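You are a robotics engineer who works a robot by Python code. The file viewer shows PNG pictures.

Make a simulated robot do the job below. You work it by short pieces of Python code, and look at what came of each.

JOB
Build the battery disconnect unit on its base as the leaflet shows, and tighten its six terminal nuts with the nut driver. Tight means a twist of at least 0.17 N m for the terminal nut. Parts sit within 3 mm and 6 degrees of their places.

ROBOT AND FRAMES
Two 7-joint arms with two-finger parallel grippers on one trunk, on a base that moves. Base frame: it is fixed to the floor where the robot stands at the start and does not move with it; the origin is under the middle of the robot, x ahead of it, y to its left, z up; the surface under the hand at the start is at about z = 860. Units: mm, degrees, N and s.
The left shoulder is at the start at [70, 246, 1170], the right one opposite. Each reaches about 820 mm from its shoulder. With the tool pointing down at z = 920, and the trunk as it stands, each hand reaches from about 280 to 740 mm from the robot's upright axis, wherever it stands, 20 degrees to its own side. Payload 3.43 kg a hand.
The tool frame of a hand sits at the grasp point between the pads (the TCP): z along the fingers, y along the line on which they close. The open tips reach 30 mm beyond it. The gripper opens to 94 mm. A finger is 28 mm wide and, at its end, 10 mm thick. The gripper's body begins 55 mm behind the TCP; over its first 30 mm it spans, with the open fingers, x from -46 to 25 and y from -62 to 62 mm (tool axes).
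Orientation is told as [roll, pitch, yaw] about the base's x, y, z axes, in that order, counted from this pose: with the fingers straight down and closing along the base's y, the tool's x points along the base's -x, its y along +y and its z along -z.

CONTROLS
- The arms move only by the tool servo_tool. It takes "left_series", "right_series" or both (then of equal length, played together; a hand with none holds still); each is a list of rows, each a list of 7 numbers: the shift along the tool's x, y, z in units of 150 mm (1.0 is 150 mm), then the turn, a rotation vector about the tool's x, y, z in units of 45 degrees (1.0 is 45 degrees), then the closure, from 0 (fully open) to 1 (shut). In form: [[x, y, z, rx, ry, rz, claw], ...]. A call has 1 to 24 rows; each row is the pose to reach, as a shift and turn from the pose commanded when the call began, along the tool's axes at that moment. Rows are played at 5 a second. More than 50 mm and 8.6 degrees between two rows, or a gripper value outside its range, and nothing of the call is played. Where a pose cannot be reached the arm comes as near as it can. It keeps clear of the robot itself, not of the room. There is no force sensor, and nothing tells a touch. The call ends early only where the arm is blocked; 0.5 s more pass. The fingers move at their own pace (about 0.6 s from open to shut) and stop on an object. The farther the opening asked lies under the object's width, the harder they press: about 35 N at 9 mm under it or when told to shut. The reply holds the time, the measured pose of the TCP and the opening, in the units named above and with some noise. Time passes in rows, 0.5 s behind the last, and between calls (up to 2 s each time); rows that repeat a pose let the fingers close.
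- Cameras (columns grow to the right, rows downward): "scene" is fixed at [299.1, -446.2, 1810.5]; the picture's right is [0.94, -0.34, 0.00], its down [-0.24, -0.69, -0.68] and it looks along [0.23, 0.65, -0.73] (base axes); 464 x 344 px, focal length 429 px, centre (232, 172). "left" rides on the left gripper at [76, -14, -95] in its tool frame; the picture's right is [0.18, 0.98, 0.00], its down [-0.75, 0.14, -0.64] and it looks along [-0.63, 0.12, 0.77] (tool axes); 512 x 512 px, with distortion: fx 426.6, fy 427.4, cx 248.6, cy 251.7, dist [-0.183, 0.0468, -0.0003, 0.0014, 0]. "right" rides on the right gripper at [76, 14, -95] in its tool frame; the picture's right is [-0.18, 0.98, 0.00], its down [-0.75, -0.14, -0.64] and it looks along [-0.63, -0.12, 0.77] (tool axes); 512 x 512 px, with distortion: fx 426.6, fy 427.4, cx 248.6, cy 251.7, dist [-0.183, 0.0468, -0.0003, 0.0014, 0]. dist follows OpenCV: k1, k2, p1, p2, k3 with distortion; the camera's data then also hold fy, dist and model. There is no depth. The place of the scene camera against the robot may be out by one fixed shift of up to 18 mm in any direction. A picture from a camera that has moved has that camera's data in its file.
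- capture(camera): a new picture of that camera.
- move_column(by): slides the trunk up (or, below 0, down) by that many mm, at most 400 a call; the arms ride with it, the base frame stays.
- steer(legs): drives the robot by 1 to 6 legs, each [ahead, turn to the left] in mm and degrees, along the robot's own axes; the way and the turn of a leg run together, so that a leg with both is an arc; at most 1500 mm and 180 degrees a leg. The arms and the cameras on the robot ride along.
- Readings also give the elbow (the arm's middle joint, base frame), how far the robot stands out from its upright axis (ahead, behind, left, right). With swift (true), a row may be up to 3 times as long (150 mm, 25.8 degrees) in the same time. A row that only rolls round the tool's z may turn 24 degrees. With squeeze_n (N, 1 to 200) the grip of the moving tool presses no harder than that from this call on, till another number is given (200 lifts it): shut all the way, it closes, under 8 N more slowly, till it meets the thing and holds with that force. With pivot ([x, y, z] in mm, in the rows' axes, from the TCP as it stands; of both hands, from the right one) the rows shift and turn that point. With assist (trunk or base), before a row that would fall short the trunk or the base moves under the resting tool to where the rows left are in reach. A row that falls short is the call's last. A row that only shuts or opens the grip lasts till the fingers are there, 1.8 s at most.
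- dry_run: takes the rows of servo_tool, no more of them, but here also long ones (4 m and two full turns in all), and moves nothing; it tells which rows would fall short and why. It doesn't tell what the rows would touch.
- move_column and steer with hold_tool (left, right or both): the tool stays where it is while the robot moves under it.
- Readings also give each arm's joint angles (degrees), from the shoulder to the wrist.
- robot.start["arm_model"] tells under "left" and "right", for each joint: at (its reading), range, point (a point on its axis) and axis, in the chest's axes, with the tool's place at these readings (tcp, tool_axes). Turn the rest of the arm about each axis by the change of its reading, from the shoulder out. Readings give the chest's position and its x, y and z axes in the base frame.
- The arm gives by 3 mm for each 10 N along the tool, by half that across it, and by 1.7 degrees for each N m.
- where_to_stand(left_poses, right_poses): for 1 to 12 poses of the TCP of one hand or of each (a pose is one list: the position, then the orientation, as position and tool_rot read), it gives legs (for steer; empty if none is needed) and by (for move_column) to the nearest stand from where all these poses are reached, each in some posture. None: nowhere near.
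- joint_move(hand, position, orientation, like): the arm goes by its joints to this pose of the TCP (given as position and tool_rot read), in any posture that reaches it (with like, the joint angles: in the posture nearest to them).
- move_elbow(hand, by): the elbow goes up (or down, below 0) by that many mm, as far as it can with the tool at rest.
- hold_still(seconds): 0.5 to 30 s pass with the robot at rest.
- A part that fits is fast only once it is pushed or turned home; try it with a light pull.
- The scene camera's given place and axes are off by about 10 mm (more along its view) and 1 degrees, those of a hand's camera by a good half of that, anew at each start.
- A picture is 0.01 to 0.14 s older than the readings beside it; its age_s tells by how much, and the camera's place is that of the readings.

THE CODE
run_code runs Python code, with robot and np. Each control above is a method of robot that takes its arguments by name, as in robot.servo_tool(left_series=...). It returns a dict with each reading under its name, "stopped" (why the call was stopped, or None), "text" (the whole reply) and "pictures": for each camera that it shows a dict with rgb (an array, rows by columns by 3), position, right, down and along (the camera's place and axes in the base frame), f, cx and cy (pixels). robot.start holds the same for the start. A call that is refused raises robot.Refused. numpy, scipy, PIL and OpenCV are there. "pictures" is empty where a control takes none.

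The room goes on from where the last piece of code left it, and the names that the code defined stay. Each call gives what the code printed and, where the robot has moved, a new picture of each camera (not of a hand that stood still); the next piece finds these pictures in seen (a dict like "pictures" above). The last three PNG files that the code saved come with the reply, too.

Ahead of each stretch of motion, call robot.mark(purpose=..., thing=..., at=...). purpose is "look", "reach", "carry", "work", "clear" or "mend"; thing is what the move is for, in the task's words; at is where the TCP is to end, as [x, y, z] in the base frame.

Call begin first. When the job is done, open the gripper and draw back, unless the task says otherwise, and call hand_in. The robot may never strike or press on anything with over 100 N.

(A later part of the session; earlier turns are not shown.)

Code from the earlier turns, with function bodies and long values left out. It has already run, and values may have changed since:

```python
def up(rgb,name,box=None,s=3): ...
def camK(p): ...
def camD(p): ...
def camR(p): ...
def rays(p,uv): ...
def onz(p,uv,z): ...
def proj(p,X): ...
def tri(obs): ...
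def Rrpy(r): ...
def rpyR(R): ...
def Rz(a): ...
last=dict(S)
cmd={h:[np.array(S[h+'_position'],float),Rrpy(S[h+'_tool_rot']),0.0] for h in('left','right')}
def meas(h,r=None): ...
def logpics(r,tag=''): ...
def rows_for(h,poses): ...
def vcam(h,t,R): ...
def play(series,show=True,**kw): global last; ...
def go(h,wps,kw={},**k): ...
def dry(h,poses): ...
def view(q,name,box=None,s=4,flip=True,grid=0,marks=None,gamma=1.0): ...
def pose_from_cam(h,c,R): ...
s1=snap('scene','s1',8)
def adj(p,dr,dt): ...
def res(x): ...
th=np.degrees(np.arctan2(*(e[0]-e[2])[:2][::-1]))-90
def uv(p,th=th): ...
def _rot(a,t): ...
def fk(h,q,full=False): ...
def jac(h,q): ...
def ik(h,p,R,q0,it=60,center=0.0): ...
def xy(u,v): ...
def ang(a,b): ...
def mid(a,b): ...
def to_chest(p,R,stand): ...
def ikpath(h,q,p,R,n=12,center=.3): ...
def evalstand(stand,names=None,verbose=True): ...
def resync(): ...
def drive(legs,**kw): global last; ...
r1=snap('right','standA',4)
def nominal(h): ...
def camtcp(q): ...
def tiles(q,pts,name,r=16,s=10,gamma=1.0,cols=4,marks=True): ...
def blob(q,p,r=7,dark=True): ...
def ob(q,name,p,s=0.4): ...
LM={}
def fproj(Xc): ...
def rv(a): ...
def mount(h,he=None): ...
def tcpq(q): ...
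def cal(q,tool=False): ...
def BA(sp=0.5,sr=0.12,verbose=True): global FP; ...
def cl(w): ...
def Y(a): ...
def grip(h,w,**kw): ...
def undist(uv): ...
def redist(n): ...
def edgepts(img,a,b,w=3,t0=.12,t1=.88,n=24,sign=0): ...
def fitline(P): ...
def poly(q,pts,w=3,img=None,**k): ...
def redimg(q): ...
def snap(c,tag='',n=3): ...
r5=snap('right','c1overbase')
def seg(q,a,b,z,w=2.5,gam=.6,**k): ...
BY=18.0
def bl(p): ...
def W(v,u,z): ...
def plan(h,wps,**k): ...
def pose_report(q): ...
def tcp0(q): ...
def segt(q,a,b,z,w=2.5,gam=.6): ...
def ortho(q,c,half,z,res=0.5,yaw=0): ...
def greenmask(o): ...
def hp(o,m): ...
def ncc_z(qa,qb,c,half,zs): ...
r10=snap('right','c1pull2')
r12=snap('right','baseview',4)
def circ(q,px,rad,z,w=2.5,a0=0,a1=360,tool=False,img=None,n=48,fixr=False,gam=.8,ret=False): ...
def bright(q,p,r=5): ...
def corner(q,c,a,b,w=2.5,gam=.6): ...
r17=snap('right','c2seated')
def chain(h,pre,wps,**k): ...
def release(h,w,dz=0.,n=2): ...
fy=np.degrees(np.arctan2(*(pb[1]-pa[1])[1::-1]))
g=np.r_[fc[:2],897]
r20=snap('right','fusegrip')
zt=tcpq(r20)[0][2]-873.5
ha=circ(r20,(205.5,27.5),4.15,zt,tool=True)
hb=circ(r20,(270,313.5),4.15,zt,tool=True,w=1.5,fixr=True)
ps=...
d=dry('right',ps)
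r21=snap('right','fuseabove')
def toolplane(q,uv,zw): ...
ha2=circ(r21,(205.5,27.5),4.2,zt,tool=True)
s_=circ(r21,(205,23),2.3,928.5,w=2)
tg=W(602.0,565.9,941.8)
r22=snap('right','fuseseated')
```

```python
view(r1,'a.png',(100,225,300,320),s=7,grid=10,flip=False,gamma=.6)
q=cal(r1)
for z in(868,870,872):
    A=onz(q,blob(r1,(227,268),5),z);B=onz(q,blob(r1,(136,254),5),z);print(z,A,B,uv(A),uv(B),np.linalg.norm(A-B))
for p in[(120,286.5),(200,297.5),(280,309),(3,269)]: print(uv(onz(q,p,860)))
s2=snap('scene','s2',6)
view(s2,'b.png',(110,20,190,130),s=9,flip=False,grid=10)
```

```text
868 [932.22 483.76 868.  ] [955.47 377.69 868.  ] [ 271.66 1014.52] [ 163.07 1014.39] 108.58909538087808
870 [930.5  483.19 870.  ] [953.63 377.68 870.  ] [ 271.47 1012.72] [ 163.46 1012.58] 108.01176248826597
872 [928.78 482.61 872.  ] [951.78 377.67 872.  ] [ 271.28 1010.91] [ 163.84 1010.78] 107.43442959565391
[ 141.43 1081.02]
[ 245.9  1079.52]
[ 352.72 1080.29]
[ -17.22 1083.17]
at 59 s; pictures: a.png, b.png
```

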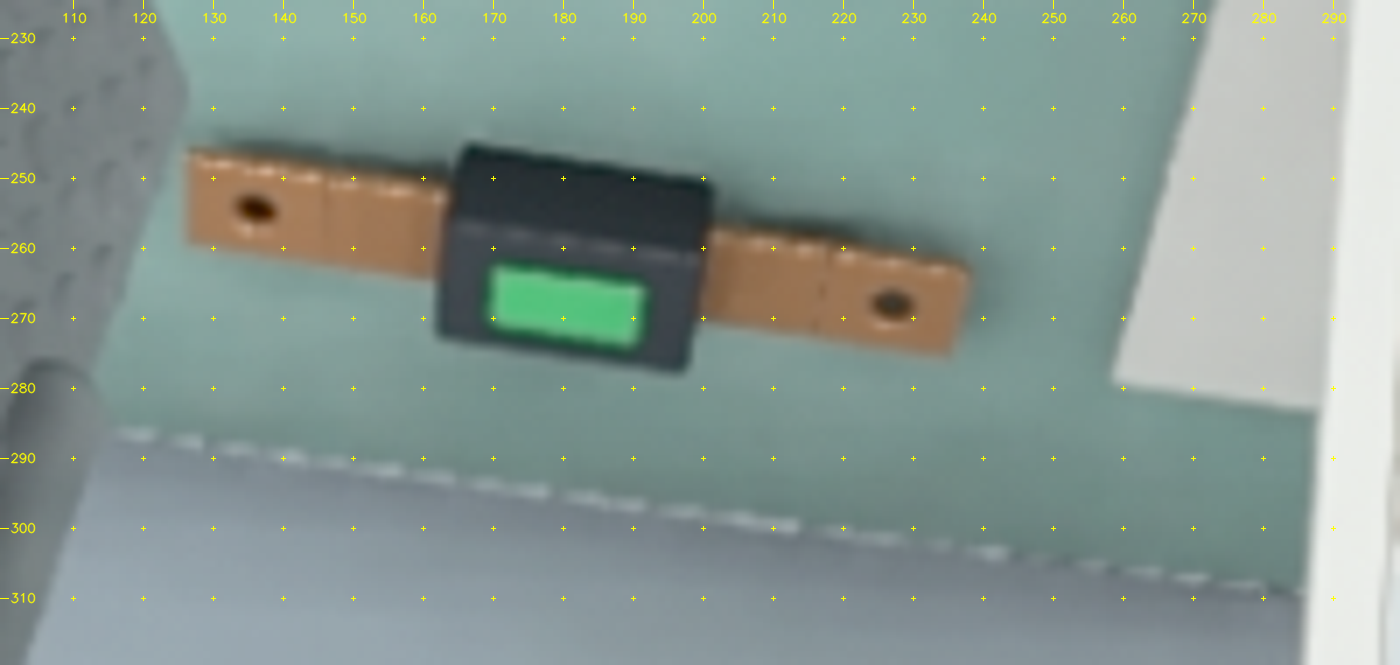

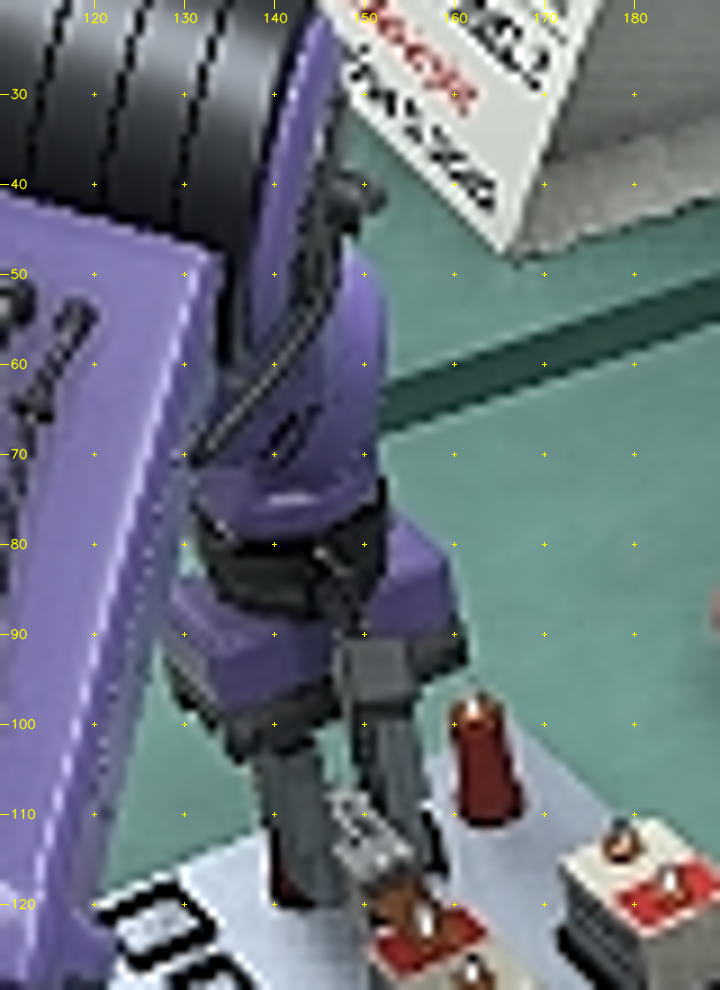

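```python
Uax=Rz(th)[:,1];Vax=Rz(th)[:,0]
def lean(deg): return rv(-deg*Uax)   # top of the tool toward the robot
print(lean(4)@np.array([0,0,1.]))
shc=np.array([942.1,430.4,895]);hd=np.degrees(np.arctan2(last['chest axes'][0][1],last['chest axes'][0][0]));print(hd)
D=160*Rz(hd)[:,0]
hov=shc+[0,0,95]-20*Vax-10*Uax
robot.mark(purpose='clear',thing='fuse',at=(cmd['right'][0]+[0,0,70]).tolist())
p=cmd['right'][0]
ps=chain('right',release('right',42,0),[(p+[0,0,70],Y(108),cl(44),30),(hov-D,lean(4)@Y(102.4),cl(52))],blend=1.2)
d=dry('right',ps);print(len(ps),d);assert 'every row' in d
robot.mark(purpose='reach',thing='shunt',at=shc.tolist())
play({'right':ps});r23=snap('right','preshunt',3)
drive([[160,0]])
r24=snap('right','shunthover',4);a5=snap('left','standB',4);pose_report(r24)
view(r24,'a.png',(0,0,512,380),s=2.5,grid=20,flip=False,gamma=.7)
```

```text
[-0.07 -0.02  1.  ]
33.95227076058772
19 every row is in reach
t=64.2 right pos [793.1 327.  987.7] rot [-3.7, -0.1, 102.5] w 51.4 err [ 1.1   0.03 -2.3 ] [0.03 0.31 0.1 ] J [131.1, 42.9, 9.7, 64.3, -18.0, -74.6, -59.1]
None t 65.8 robot [158.8, 534.5, 34.0] chest [156.0, 529.8, 1168.6] R [921.9, 416.2, 989.9] [-4.3, -0.1, 102.8] L [252.9, 1102.7, 1131.3] [0.2, -0.2, -55.9]
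cmd [1005.39  110.95] 989.9 read [1005.39  110.95] 989.9 cam [1005.85  109.57] 989.76 fk [1005.29  109.04] 989.88 rpy [ -4.22  -0.06 102.59]
at 66 s; pictures: scene, right, left, a.png
```

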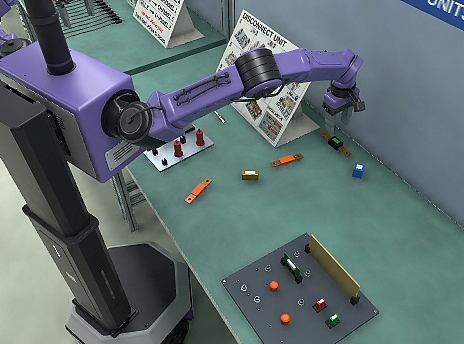

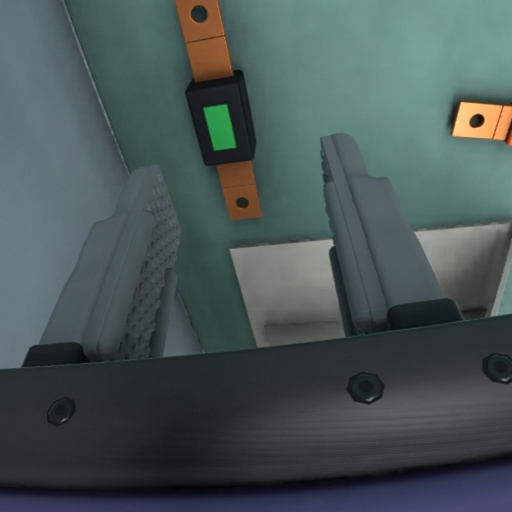

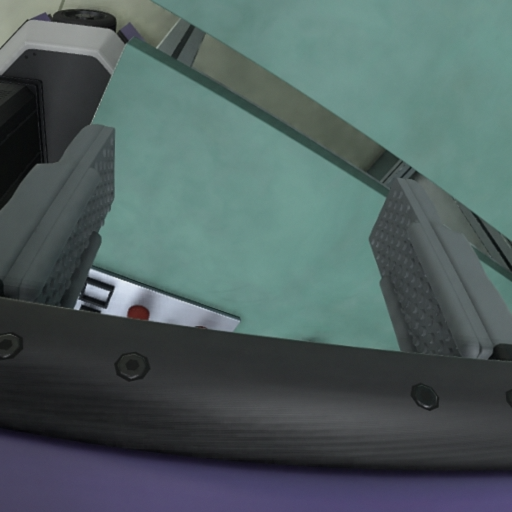

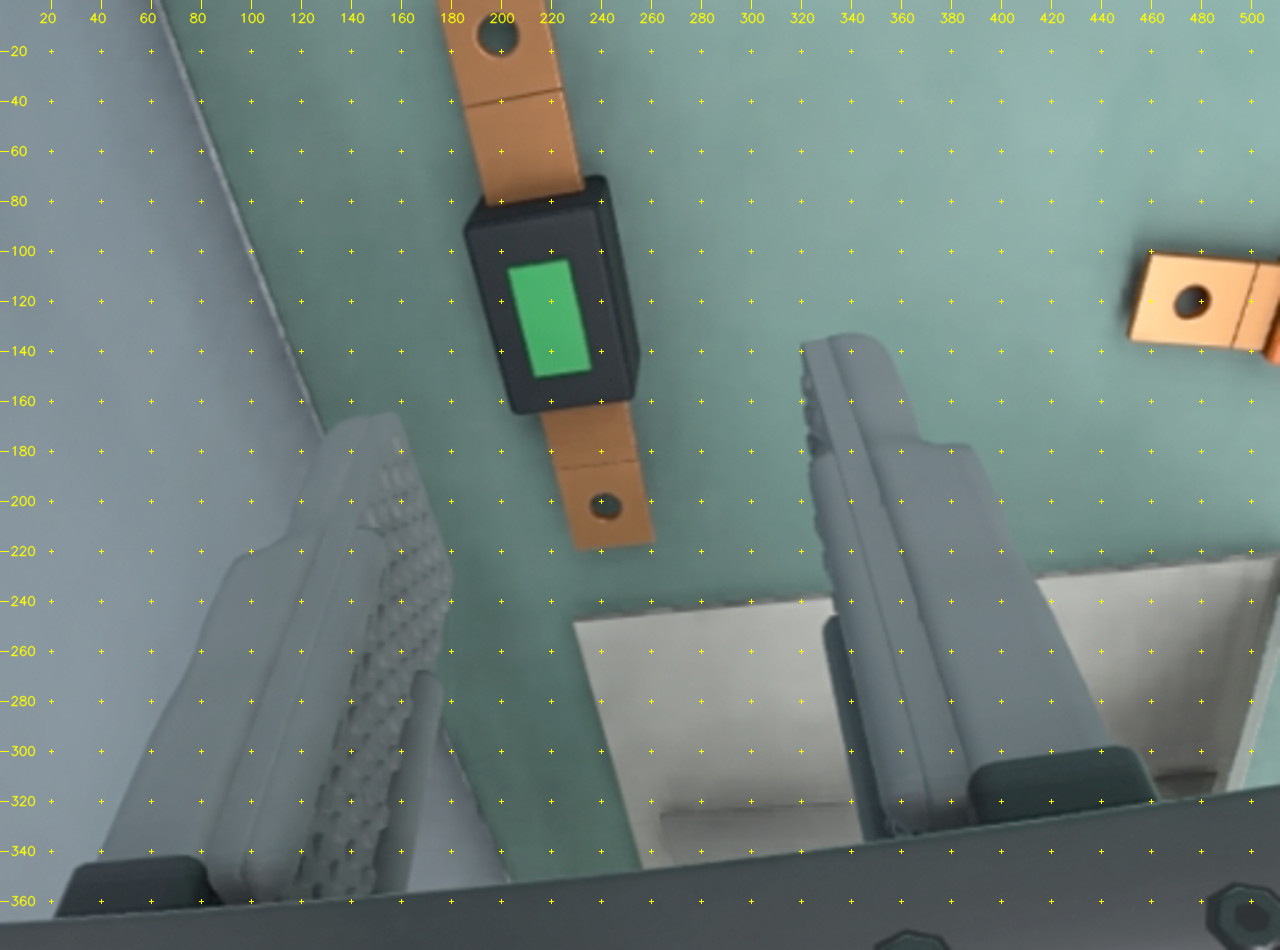

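```python
cmd['right'][0],cmd['right'][1]=tcpq(r24)
pa=circ(r24,(198.7,13.5),4.1,870.5,w=2);pb=circ(r24,(242,202),4.0,870.5,w=2);print(pa,pb)
shc=(pa[1]+pb[1])/2;sy=np.degrees(np.arctan2(*(pb[1]-pa[1])[1::-1]));print(shc,uv(shc),sy,np.linalg.norm(pb[1]-pa[1]))
print([uv(onz(cal(r24),p,860)) for p in[(65,0),(128,170),(203,350),(229,248),(330,239)]])
print(onz(cal(r24),[(185,91),(236,82),(253,160),(204,165)],878),onz(cal(r24),(242,70),860))
pc=circ(r24,(476.5,120.5),4,867,w=2);print(pc,LM['b2B'])
print(np.abs(snap('scene','s3',4)['rgb'].astype(int)-s1['rgb'])[100:150,250:320].mean())
```

```text
(array([198.77,  13.62]), array([955.1 , 378.45, 870.5 ]), np.float64(3.9694023568477075), np.float64(0.040158876186697334)) (array([241.9 , 202.25]), array([931.91, 483.52, 870.5 ]), np.float64(3.8306190429414033), np.float64(0.051781650529065804))
[943.5  430.99 870.5 ] [ 217.7  1014.18] 102.44550893515054 107.59816447929003
[array([ 143.72, 1082.32]), array([ 245.18, 1082.16]), array([ 427.53, 1080.59]), array([ 314.34, 1032.47]), array([314.35, 963.8 ])]
[[961.43 414.14 878.  ]
 [936.18 408.32 878.  ]
 [926.14 450.46 878.  ]
 [952.84 455.55 878.  ]] [934.95 407.87 860.  ]
(array([476.45, 120.61]), array([808.8 , 420.46, 867.  ]), np.float64(3.998836991461607), np.float64(0.03605085542456132)) [806.61 419.83 867.  ]
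13.669619047619047
at 66 s; pictures: none, as the robot has not moved
```

```python
Rg=lean(3.5)@Y(sy);up_=-Rg[:,2]
g=np.r_[shc[:2],871]+24.5*up_
ps=plan('right',[(g+up_*40,Rg,cl(46),30),(g+up_*10,Rg,cl(44),20),(g,Rg,cl(44),10)]);d=dry('right',ps);print(d);assert 'every row' in d
play({'right':ps});r25=snap('right','shuntopen');pose_report(r25);print(uv(tcpq(r25)[0]),uv(g))
grip('right',10);r26=snap('right','shuntgrip');pose_report(r26)
view(r26,'a.png',(100,0,420,360),s=3,grid=20,flip=False,gamma=.7)
```

```text
every row is in reach
t=67.3 right pos [944.1 432.9 893.3] rot [-3.1, 0.0, 102.3] w 44.2 err [ 2.06  2.23 -2.15] [-0.09  0.39 -0.15] J [110.7, 39.2, 15.9, 51.1, -14.2, -68.3, -64.5]
cmd [1029.02  118.48] 895.45 read [1031.67  119.97] 893.3 cam [1031.14  118.79] 894.11 fk [1031.33  118.94] 894.14 rpy [ -3.03   0.05 102.1 ]
[ 218.67 1014.96] [ 217.7  1012.68]
t=67.9 right pos [944.1 432.9 893.4] rot [-3.1, 0.0, 102.3] w 27.4 err [ 2.06  2.23 -2.05] [-0.09  0.39 -0.15] J [110.6, 39.2, 15.9, 51.1, -14.2, -68.3, -64.5]
cmd [1029.02  118.48] 895.45 read [1031.67  119.97] 893.4 cam [1031.19  118.78] 894.21 fk [1030.82  118.82] 893.39 rpy [ -3.06   0.05 102.1 ]
at 68 s; pictures: scene, right, a.png
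```

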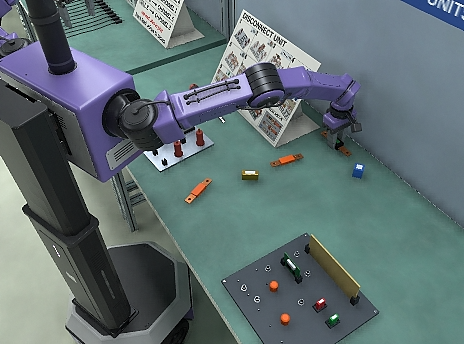

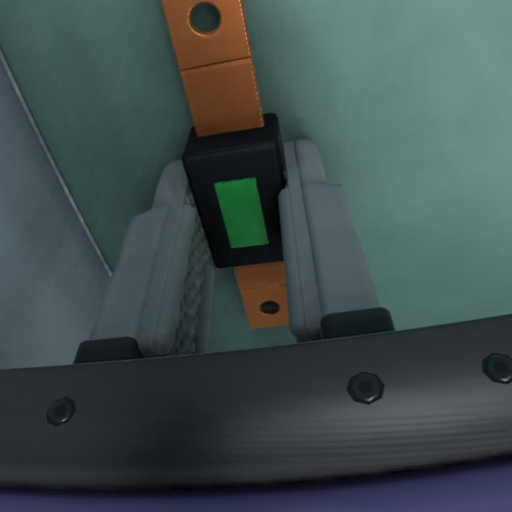

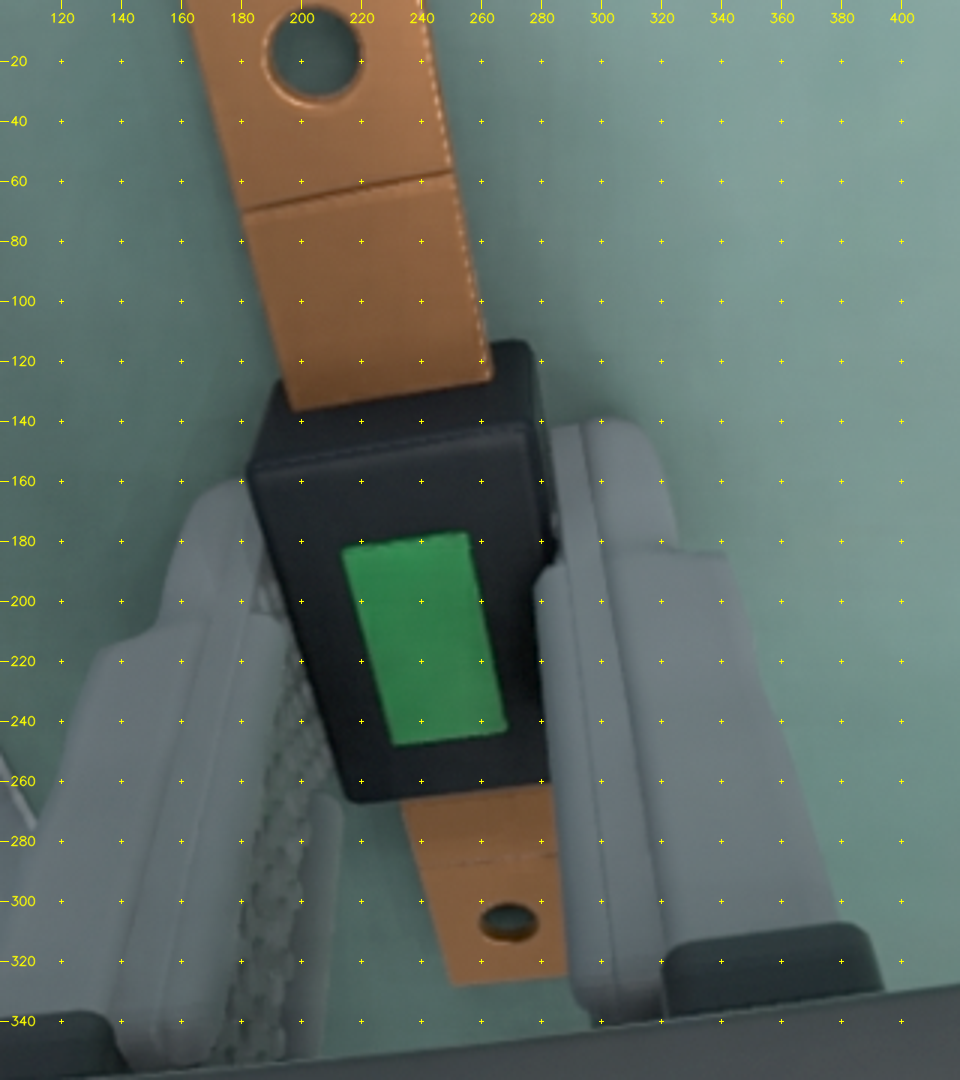

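```python
def UV(u,v,z): return np.r_[xy(u,v),z]
zt=tcpq(r26)[0][2]-870.5
ha=circ(r26,(204,17.5),4.1,zt,tool=True,w=3);hb=circ(r26,(269.3,307.3),4.15,zt,tool=True,w=1.5,fixr=True);print(zt,ha,hb)
tg=W(684.5,512.3+ha[1][0],917+3+zt);print(tg,bl(tg))
robot.mark(purpose='carry',thing='shunt',at=tg.tolist())
ps=plan('right',[(UV(215,1002,965),Rg,None,30),(UV(230,760,1015),Y(104),None,45),(tg+[0,0,62]-40*Rz(BY)[:,1],Y(108),None,45),(tg+[0,0,32],Y(108),None,22),(tg+[0,0,21],Y(108),None,9)],blend=1.2);d=dry('right',ps);print(len(ps),d)
print(np.array([np.r_[uv(p[0]),p[0][2]] for p in ps]).round().tolist())
assert 'every row' in d
play({'right':ps});r27=snap('right','shuntabove');pose_report(r27)
view(r27,'a.png',(0,0,512,380),s=2.5,grid=20,flip=False,gamma=.7)
view(r27,'b.png',(175,0,235,50),s=14,grid=5,flip=False,gamma=.8)
```

```text
23.168250831735804 (array([204.16,  18.04]), array([55.55,  0.08, 23.17]), np.float64(4.011161384528557), np.float64(0.05467491836090943)) (array([269.62, 306.99]), array([-52.33,   0.01,  23.17]), np.float64(4.149521982655622), np.float64(0.26038052769715314))
[475.52 751.58 943.17] [684.5  567.85]
21 every row is in reach
[[217.0, 1010.0, 910.0], [216.0, 1004.0, 939.0], [216.0, 985.0, 961.0], [218.0, 952.0, 975.0], [221.0, 908.0, 984.0], [224.0, 865.0, 993.0], [226.0, 821.0, 1002.0], [236.0, 782.0, 1010.0], [259.0, 754.0, 1013.0], [298.0, 736.0, 1013.0], [340.0, 721.0, 1012.0], [382.0, 705.0, 1011.0], [424.0, 690.0, 1010.0], [466.0, 675.0, 1009.0], [508.0, 660.0, 1007.0], [550.0, 645.0, 1006.0], [584.0, 634.0, 1001.0], [609.0, 629.0, 992.0], [623.0, 627.0, 980.0], [632.0, 626.0, 969.0], [632.0, 626.0, 964.0]]
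t=73.4 right pos [477.5 750.9 965.2] rot [0.1, -0.1, 108.1] w 27.1 err [ 1.98 -0.68  1.03] [0.06 0.13 0.1 ] J [122.7, 13.2, 58.9, 111.2, -45.0, -70.7, 27.6]
cmd [684.5  567.85] 964.17 read [686.17 566.59] 965.2 cam [686.4  567.12] 965.63 fk [685.48 566.17] 965.44 rpy [  0.2    0.02 108.05]
at 73 s; pictures: scene, right, a.png, b.png
```

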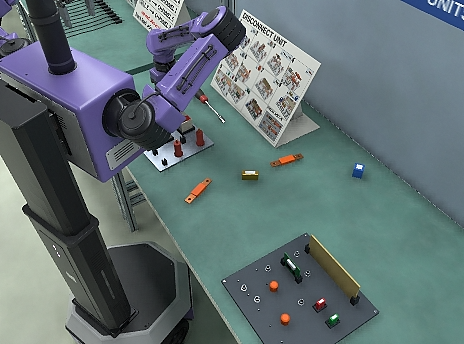

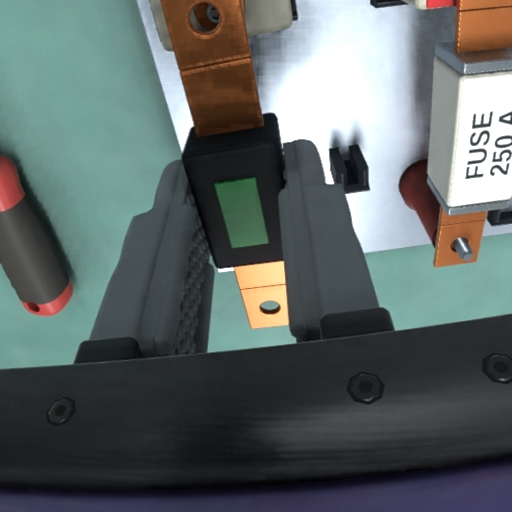

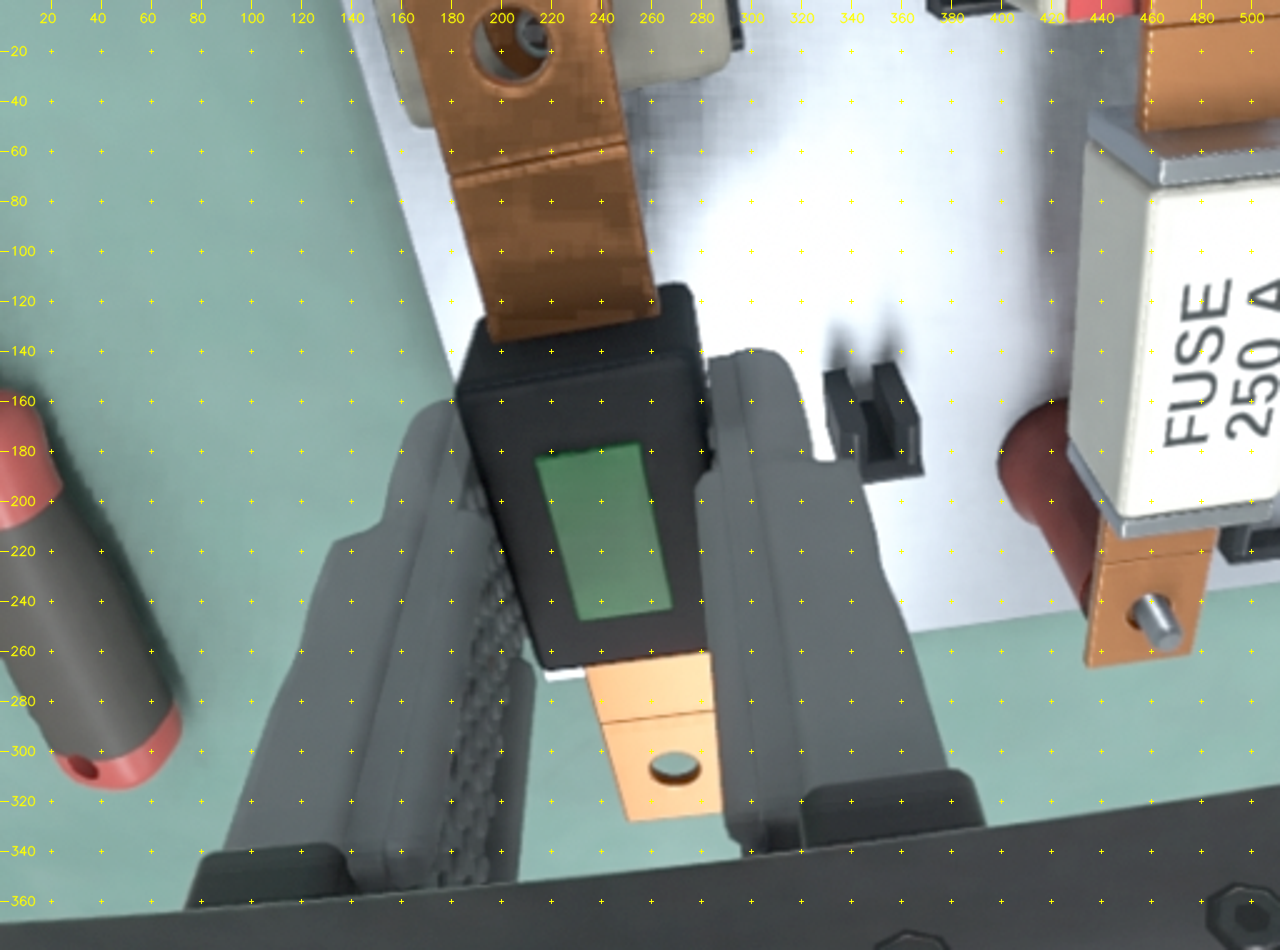

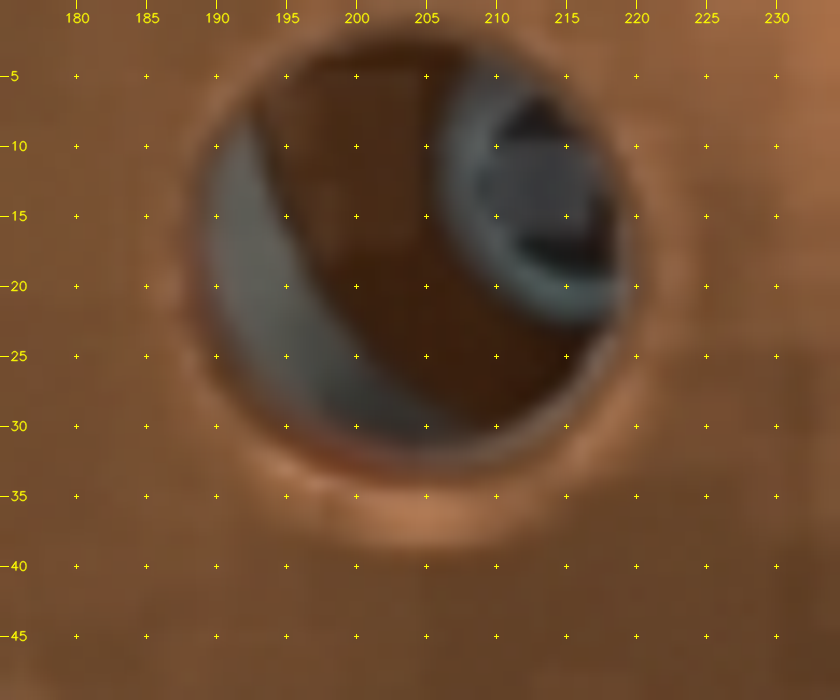

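```python
ha2=circ(r27,(204,17.5),4.1,zt,tool=True,w=2);print('hole',ha2)
print('stud',toolplane(r27,(215.7,12.3),928.5),bl(onz(cal(r27),(215.7,12.3),928.5)))
print('studFL',toolplane(r27,(467,255),928.5),bl(onz(cal(r27),(467,255),928.5)))
for a,b in[((136,2),(181,150)),((365,252.5),(430,245))]:
    c_,a_=seg(r27,a,b,866.5);print(bl(c_),a_)
G=poly(r27,[(214,183),(255,177),(268,243),(231,247.5)]);X=onz(cal(r27,True),G,15);print(X,X.mean(0))
print(rpyR(tcpq(r27)[1]),bl(tcpq(r27)[0]))
```

```text
hole (array([203.11,  18.36]), array([55.53, -0.2 , 23.17]), np.float64(4.027279579544213), np.float64(0.05482534101852643))
stud [54.36  1.81 36.89] [684.23 512.29]
studFL [-52.14  84.48  37.17] [601.33 618.62]
[722.   542.12] 108.00209396814142
[614.26 664.49] 18.08482488983742
[[ 11.54  -6.87  15.  ]
 [ 11.59   5.17  15.  ]
 [-13.23   5.36  15.  ]
 [-13.12  -6.77  15.  ]] [-0.81 -0.77 15.  ]
[  0.14  -0.04 108.12] [686.02 566.62]
at 73 s; pictures: none, as the robot has not moved
```

```python
tg=W(683.4,568.2,917+3+zt)
go('right',[(tg+[0,0,15.5],Y(108),None,4),(tg+[0,0,-2],Y(108),None,5)],ease=False)
r28=snap('right','shuntseated');pose_report(r28);print(tg)
view(r28,'a.png',(130,0,340,360),s=3,grid=20,flip=False,gamma=.7)
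```

```text
t=74.7 right pos [476.2 751.5 943.9] rot [0.0, 0.0, 108.1] w 27.1 err [ 1.83 -0.07  2.73] [0.  0.  0.1] J [119.9, 12.0, 57.7, 110.7, -48.9, -68.7, 28.6]
cmd [683.4 568.2] 941.17 read [685.12 567.57] 943.9 cam [686.54 567.34] 942.72 fk [685.01 567.23] 943.2 rpy [  0.02  -0.02 107.97]
[474.37 751.57 943.17]
at 75 s; pictures: scene, right, a.png
```

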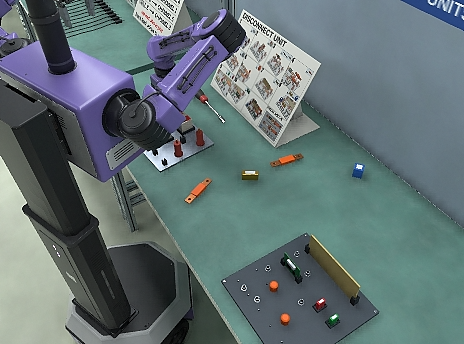

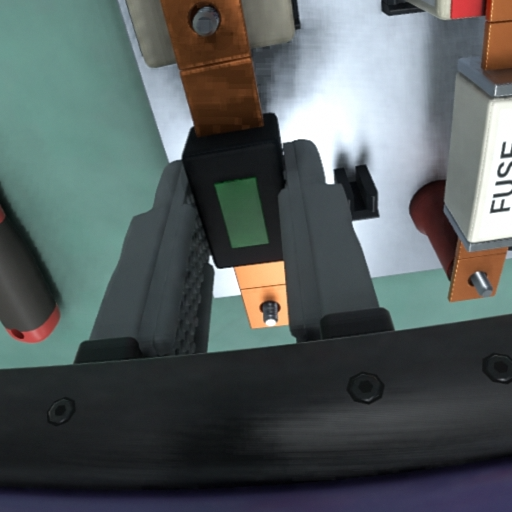

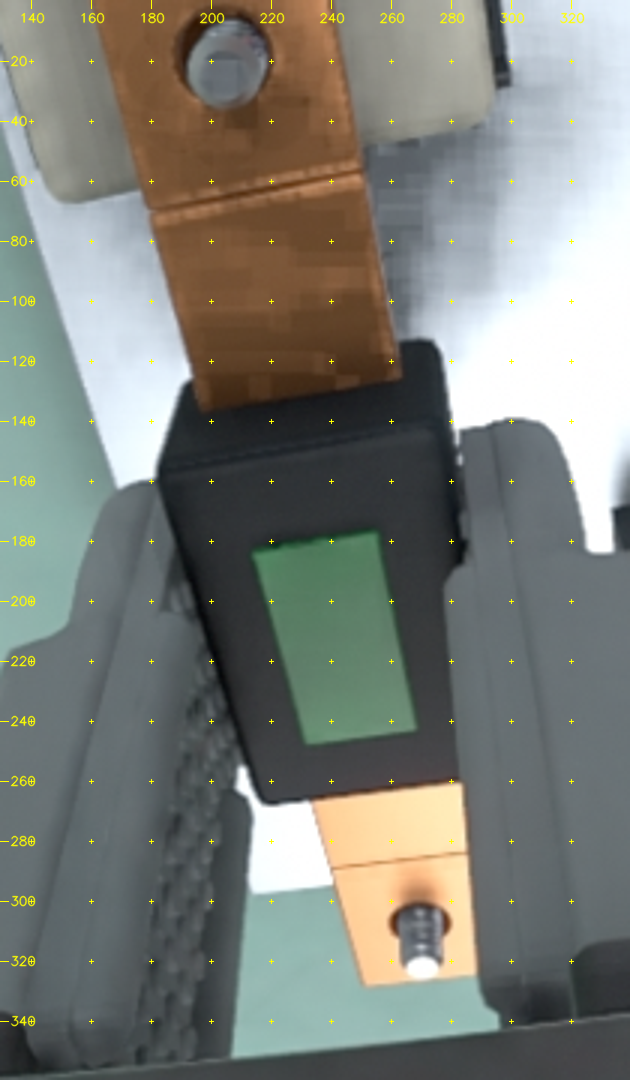

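```python
cmd['right'][0]=cmd['right'][0]+Rz(BY)@[1.5,-0.3,0]
b2c=(LM['b2A']+LM['b2B'])/2+[1.5,0.3,0]
p=cmd['right'][0]
robot.mark(purpose='clear',thing='shunt',at=(p+[0,0,60]).tolist())
ps=chain('right',release('right',44,1),[(p+[0,0,62],Y(106),cl(44),30),(UV(380,720,1020),Y(55)),(np.r_[b2c[:2]-[6,0],985],Y(2.7),cl(44))],blend=1.3)
d=dry('right',ps);print(len(ps),d);assert 'every row' in d
robot.mark(purpose='reach',thing='bus bar',at=[float(b2c[0]),float(b2c[1]),894])
play({'right':ps});r29=snap('right','bar2hover',4);pose_report(r29)
view(r29,'a.png',(100,0,420,280),s=4,grid=20,flip=False,gamma=.8)
```

```text
19 every row is in reach
t=79.3 right pos [761.5 420.1 984.6] rot [0.1, 0.0, 2.6] w 44.1 err [ 2.03  2.   -0.4 ] [ 0.1  0.  -0.1] J [151.1, 82.8, 26.4, 109.5, -52.5, -103.3, 86.2]
cmd [851.5  162.94] 985.0 read [854.05 164.22] 984.6 cam [852.28 165.1 ] 984.57 fk [853.47 164.62] 983.56 rpy [-0.01  0.17  2.49]
at 79 s; pictures: scene, right, a.png
```

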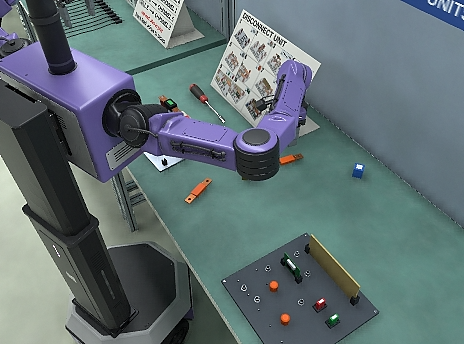

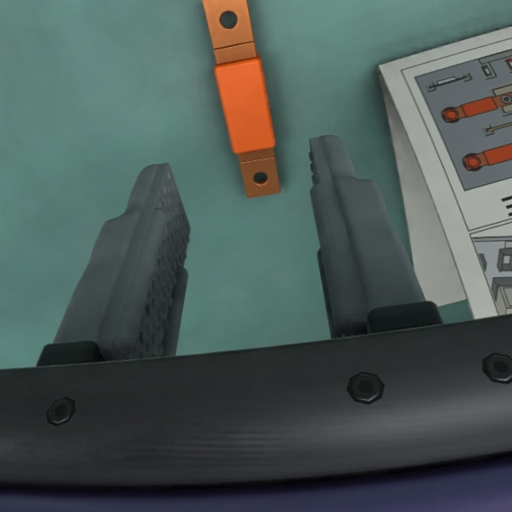

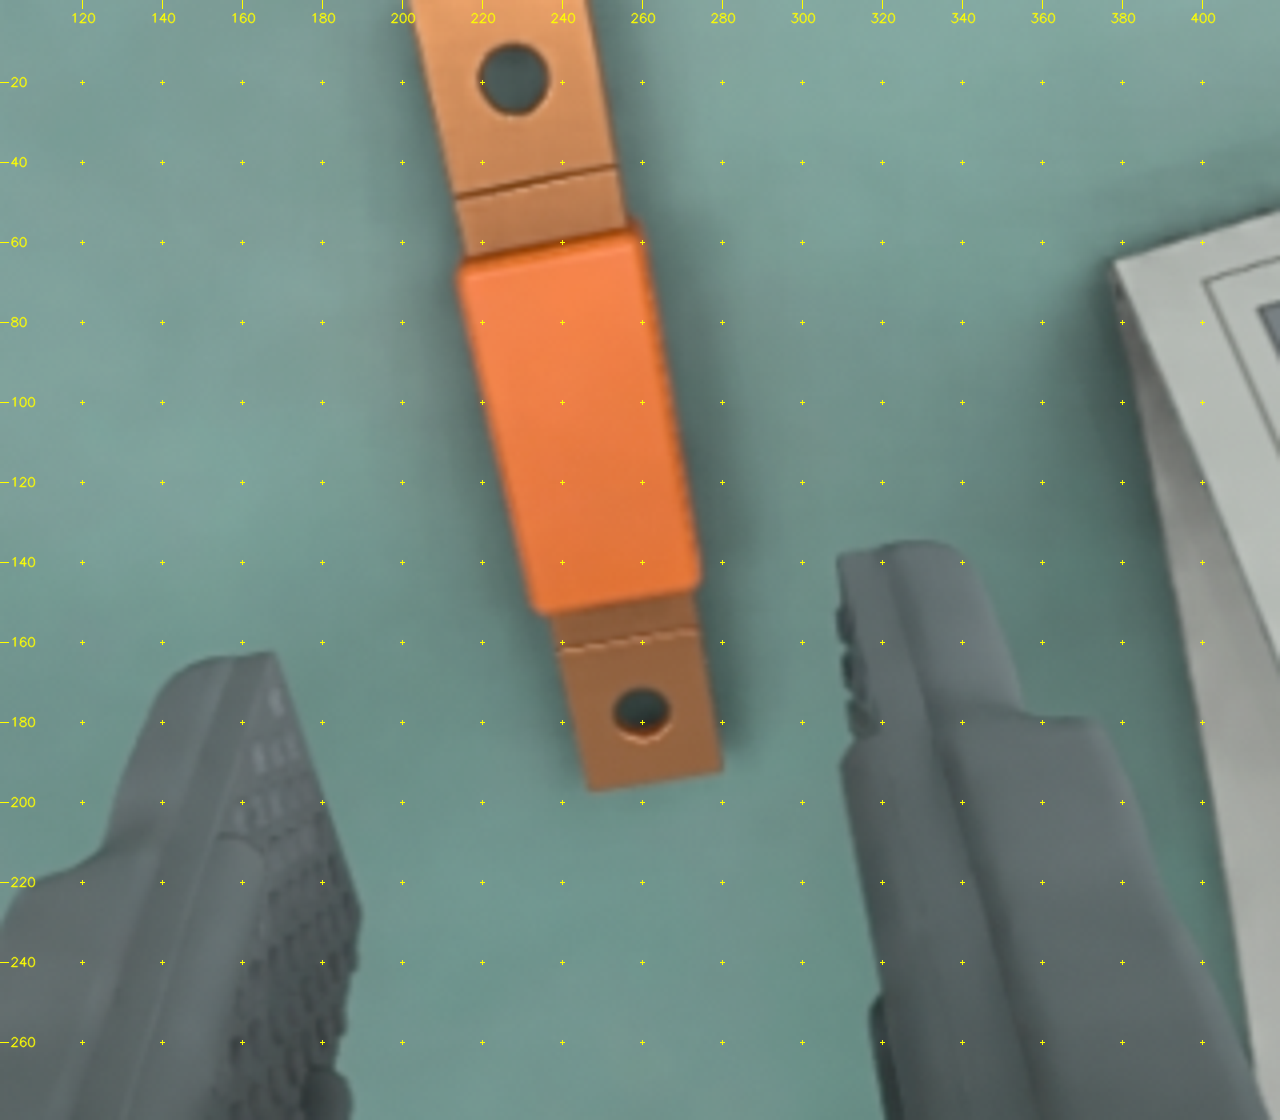

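```python
def err(q): return tcp0(q)[0]-q['cmd'][0]
pa=circ(r29,(228,19.3),4.2,867,w=2);pb=circ(r29,(260,178),4.2,867,w=1.5);print(pa,pb)
bc=(pa[1]+pb[1])/2;by_=np.degrees(np.arctan2(*(pb[1]-pa[1])[1::-1]));print(bc,by_,np.linalg.norm(pb[1]-pa[1]),last['right_elbow'])
g=np.r_[bc[:2]-0.6*err(r29)[:2],893.5]
assert abs(by_-2.7)<2
ps=plan('right',[(g+[0,0,35],Y(by_),cl(40),30),(g+[0,0,8],Y(by_),cl(38),20),(g,Y(by_),cl(38),8)]);d=dry('right',ps);assert 'every row' in d
play({'right':ps});r30=snap('right','bar2open');pose_report(r30)
grip('right',6);r31=snap('right','bar2grip');pose_report(r31)
view(r31,'a.png',(100,0,420,360),s=3,grid=20,flip=False,gamma=.8)
```

```text
(array([227.97,  19.37]), array([722.01, 416.57, 867.  ]), np.float64(4.1127494403368), np.float64(0.030482005792064726)) (array([259.93, 177.61]), array([807.88, 420.71, 867.  ]), np.float64(3.874014012080335), np.float64(0.04486380568271331))
[764.95 418.64 867.  ] 2.756124789214667 85.96693142557582 [553.0, 156.1, 1196.3]
t=80.9 right pos [763.8 418.3 891.3] rot [-0.3, 0.4, 2.7] w 38.4 err [-0.45  0.96 -2.2 ] [-0.32  0.39 -0.06] J [137.7, 77.5, 23.1, 106.5, -63.1, -81.4, 77.5]
cmd [855.82 160.75] 893.5 read [855.68 161.8 ] 891.3 cam [854.84 161.49] 892.54 fk [856.82 162.12] 892.74 rpy [-0.25  0.32  2.39]
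t=81.5 right pos [763.8 418.5 891.2] rot [-0.3, 0.3, 2.7] w 21.9 err [-0.45  1.16 -2.3 ] [-0.31  0.29 -0.06] J [137.6, 77.4, 23.1, 106.5, -63.1, -81.3, 77.4]
cmd [855.82 160.75] 893.5 read [855.74 161.99] 891.2 cam [854.92 161.58] 892.47 fk [856.53 162.4 ] 892.46 rpy [-0.25  0.29  2.4 ]
at 82 s; pictures: scene, right, a.png
```

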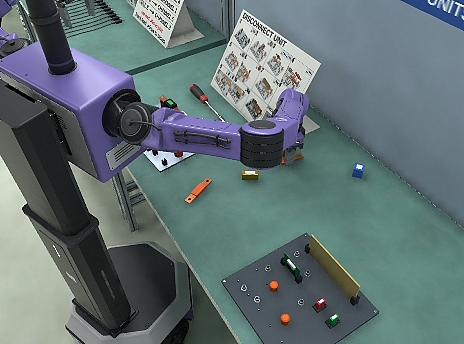

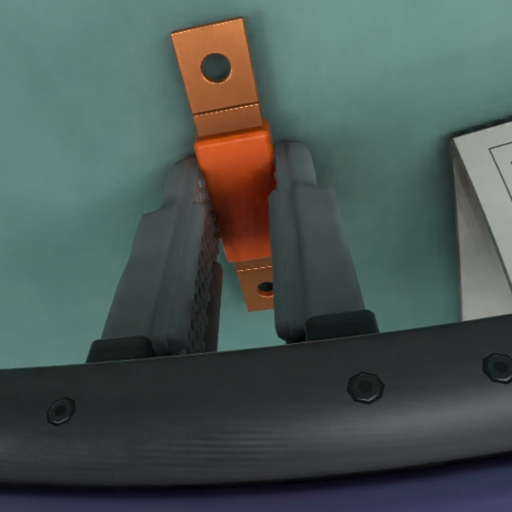

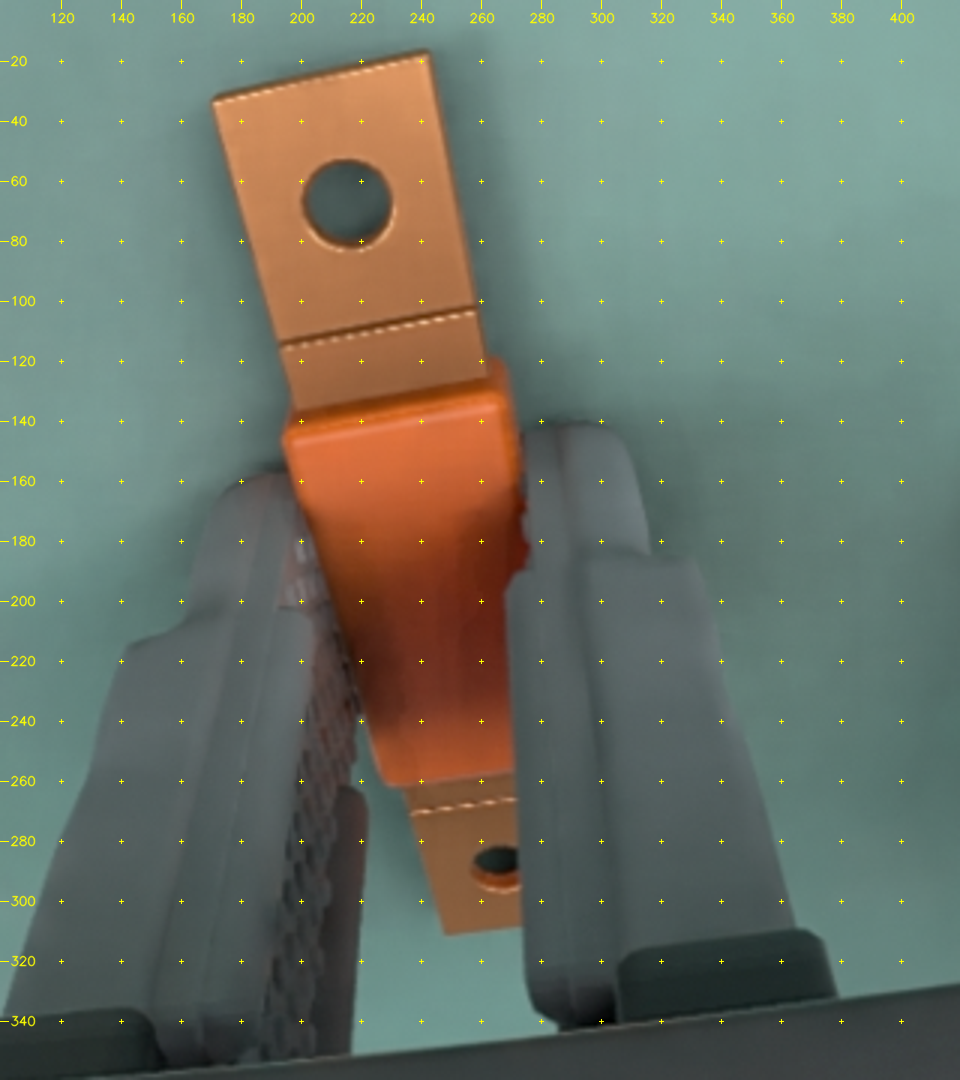

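```python
zt=tcpq(r31)[0][2]-867
ha=circ(r31,(215.7,68),4.2,zt,tool=True,w=2);print(zt,ha,onz(cal(r31,True),(266.3,289),zt))
print(bl(onz(cal(r12),(159.6,65.6),930)),bl(onz(cal(r12),(319,41.2),930)))
tg=W(684.6,392.3+ha[1][0],917+3+zt);print(tg,bl(tg))
robot.mark(purpose='carry',thing='bus bar',at=tg.tolist())
ps=plan('right',[(g+[-12,0,85],Y(by_+3),None,30),(UV(370,715,1010),Y(55),None,45),(tg+[0,0,52],Y(108),None,45),(tg+[0,0,30],Y(108),None,18),(tg+[0,0,20],Y(108),None,8)],blend=1.2);d=dry('right',ps);print(len(ps),d)
assert 'every row' in d
play({'right':ps});r32=snap('right','bar2above');pose_report(r32);print(last['right_elbow'])
view(r32,'a.png',(0,0,512,380),s=2.5,grid=20,flip=False,gamma=.7)
view(r32,'b.png',(185,35,245,95),s=14,grid=5,flip=False,gamma=.8)
```

```text
25.045456260774586 (array([215.31,  67.49]), array([41.91, -0.2 , 25.05]), np.float64(4.117001639206054), np.float64(0.029999176813974238)) [-43.92   0.05  25.05]
[684.97 392.57] [600.56 392.51]
[516.92 624.51 945.05] [684.6  434.21]
20 every row is in reach
t=85.9 right pos [517.  625.7 966.1] rot [0.1, 0.2, 108.2] w 21.9 err [0.08 1.19 1.05] [-0.22  0.03  0.2 ] J [124.9, 42.0, 54.8, 133.0, -54.9, -78.3, 28.3]
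cmd [684.6  434.21] 965.05 read [685.05 435.31] 966.1 cam [685.6  434.64] 965.75 fk [685.15 435.1 ] 965.88 rpy [  0.17   0.31 107.99]
[619.8, 333.5, 1285.6]
at 86 s; pictures: scene, right, a.png, b.png
```

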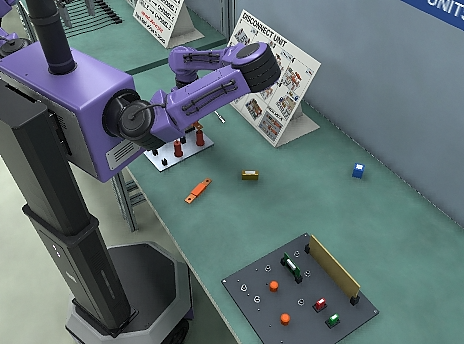

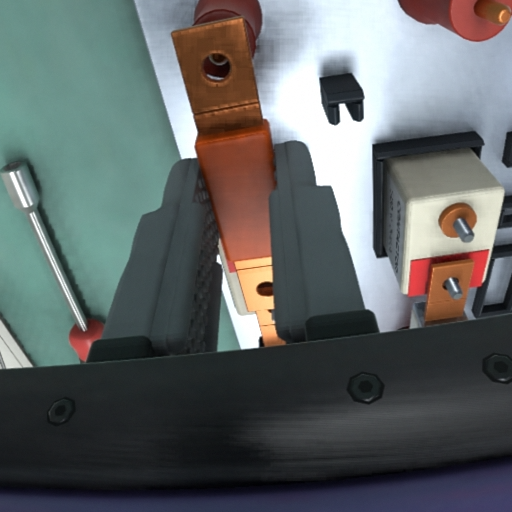

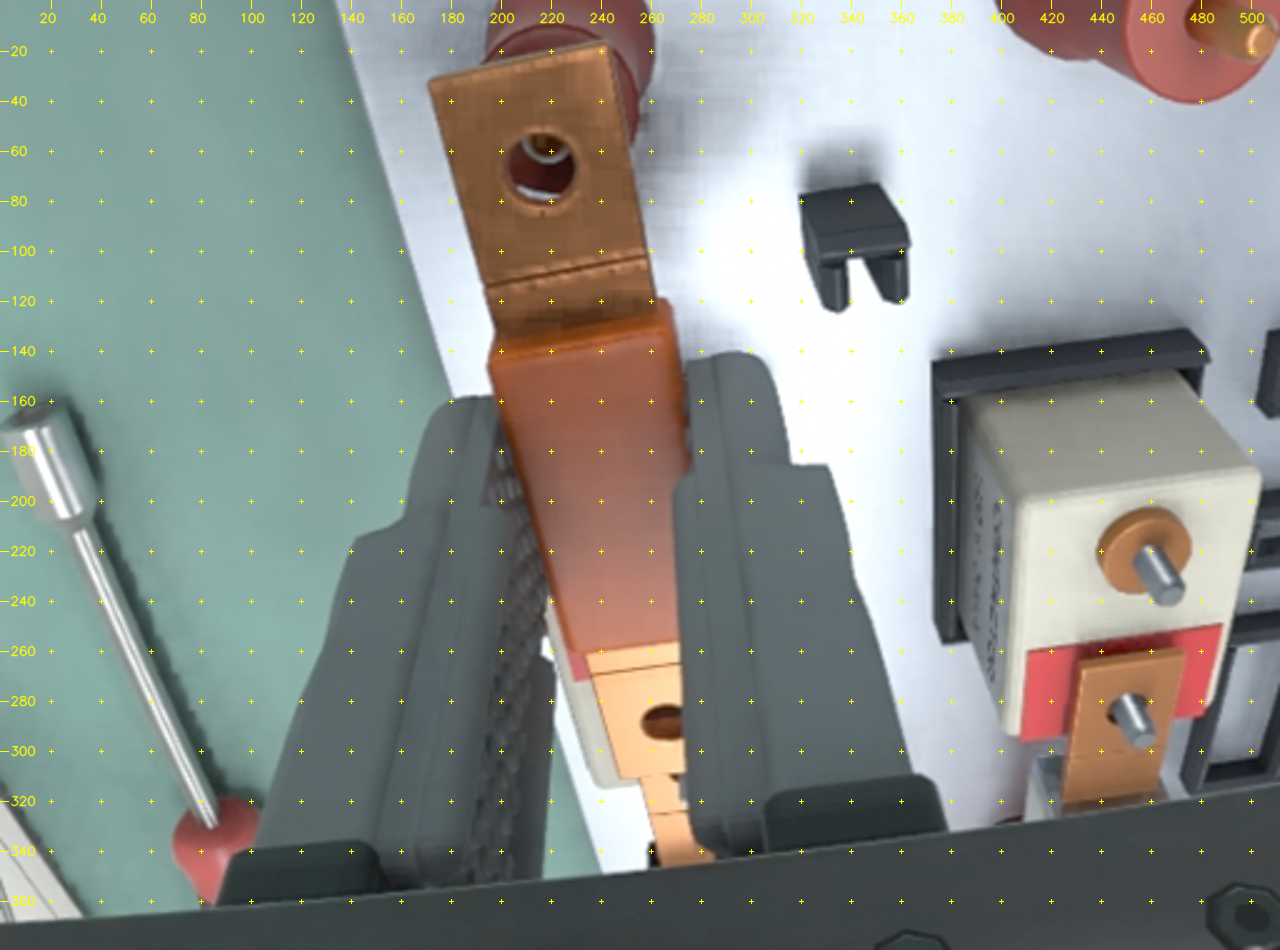

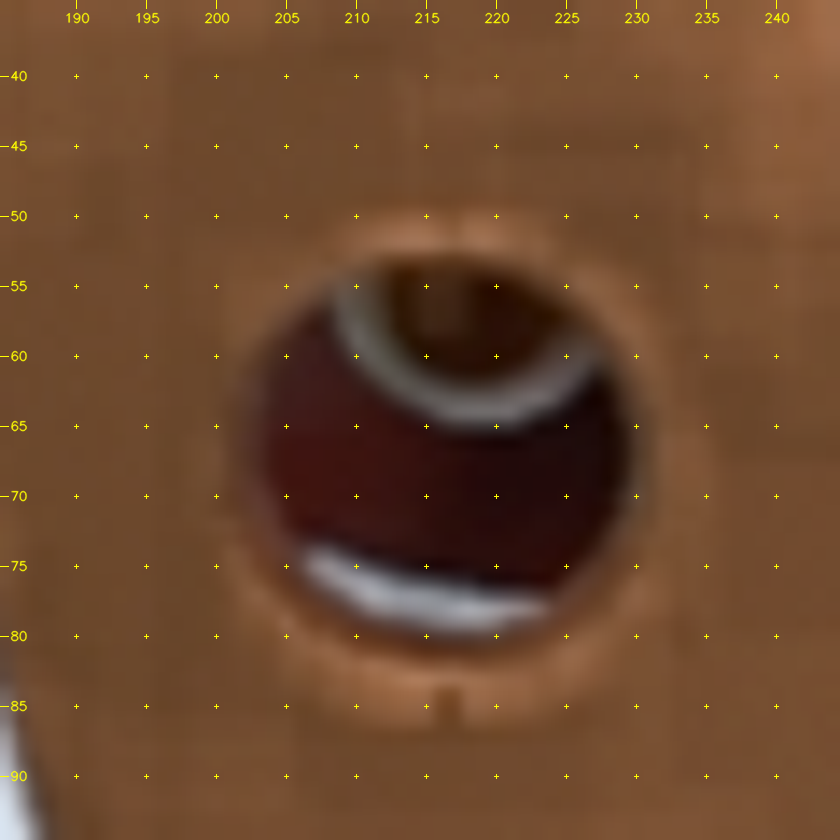

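```python
ha2=circ(r32,(216,67),4.1,zt,tool=True,w=2);print('hole',ha2,onz(cal(r32,True),(265.5,288.5),zt))
for n,p,z in[('pinBR',(218.7,55.8),930),('pinFR',(503,15.5),930),('studFR',(467.3,237.5),928.3),('studFM',(456.5,295.5),928.3)]: print(n,toolplane(r32,p,z),bl(onz(cal(r32),p,z)))
c_,a_=seg(r32,(134,2),(180,155),866.5);print(bl(c_),a_)
print(rpyR(tcpq(r32)[1]),bl(tcpq(r32)[0]))
```

```text
hole (array([216.27,  66.  ]), array([42.26,  0.14, 25.05]), np.float64(3.634927600252416), np.float64(0.050659117962481126)) [-43.59  -0.22  25.05]
pinBR [42.2   0.06 36.11] [685.22 392.65]
pinFR [42.11 84.82 36.31] [600.46 392.53]
studFR [-42.85  83.42  37.6 ] [601.65 477.49]
studFM [-76.87  83.42  37.44] [601.57 511.5 ]
[722.56 411.05] 108.08998936156728
[  0.14   0.27 108.14] [685.26 435.02]
at 86 s; pictures: none, as the robot has not moved
```

```python
tg=W(684.6,434.5,917+3+zt)
go('right',[(tg+[0,0,15],Y(107.9),None,4),(tg+[0,0,-2],Y(107.9),None,5)],ease=False)
r33=snap('right','bar2seated');pose_report(r33);print(tg)
view(r33,'a.png',(130,0,340,360),s=3,grid=20,flip=False,gamma=.7)
```

```text
t=87.5 right pos [516.9 625.6 945.1] rot [-0.1, 0.3, 108.2] w 21.9 err [0.07 0.81 2.05] [-0.25 -0.19  0.3 ] J [121.8, 41.5, 54.0, 132.8, -59.4, -76.7, 29.3]
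cmd [684.6 434.5] 943.05 read [684.92 435.25] 945.1 cam [685.43 434.95] 946.43 fk [685.61 433.66] 945.69 rpy [ -0.13   0.38 107.97]
[516.83 624.79 945.05]
at 88 s; pictures: scene, right, a.png
```

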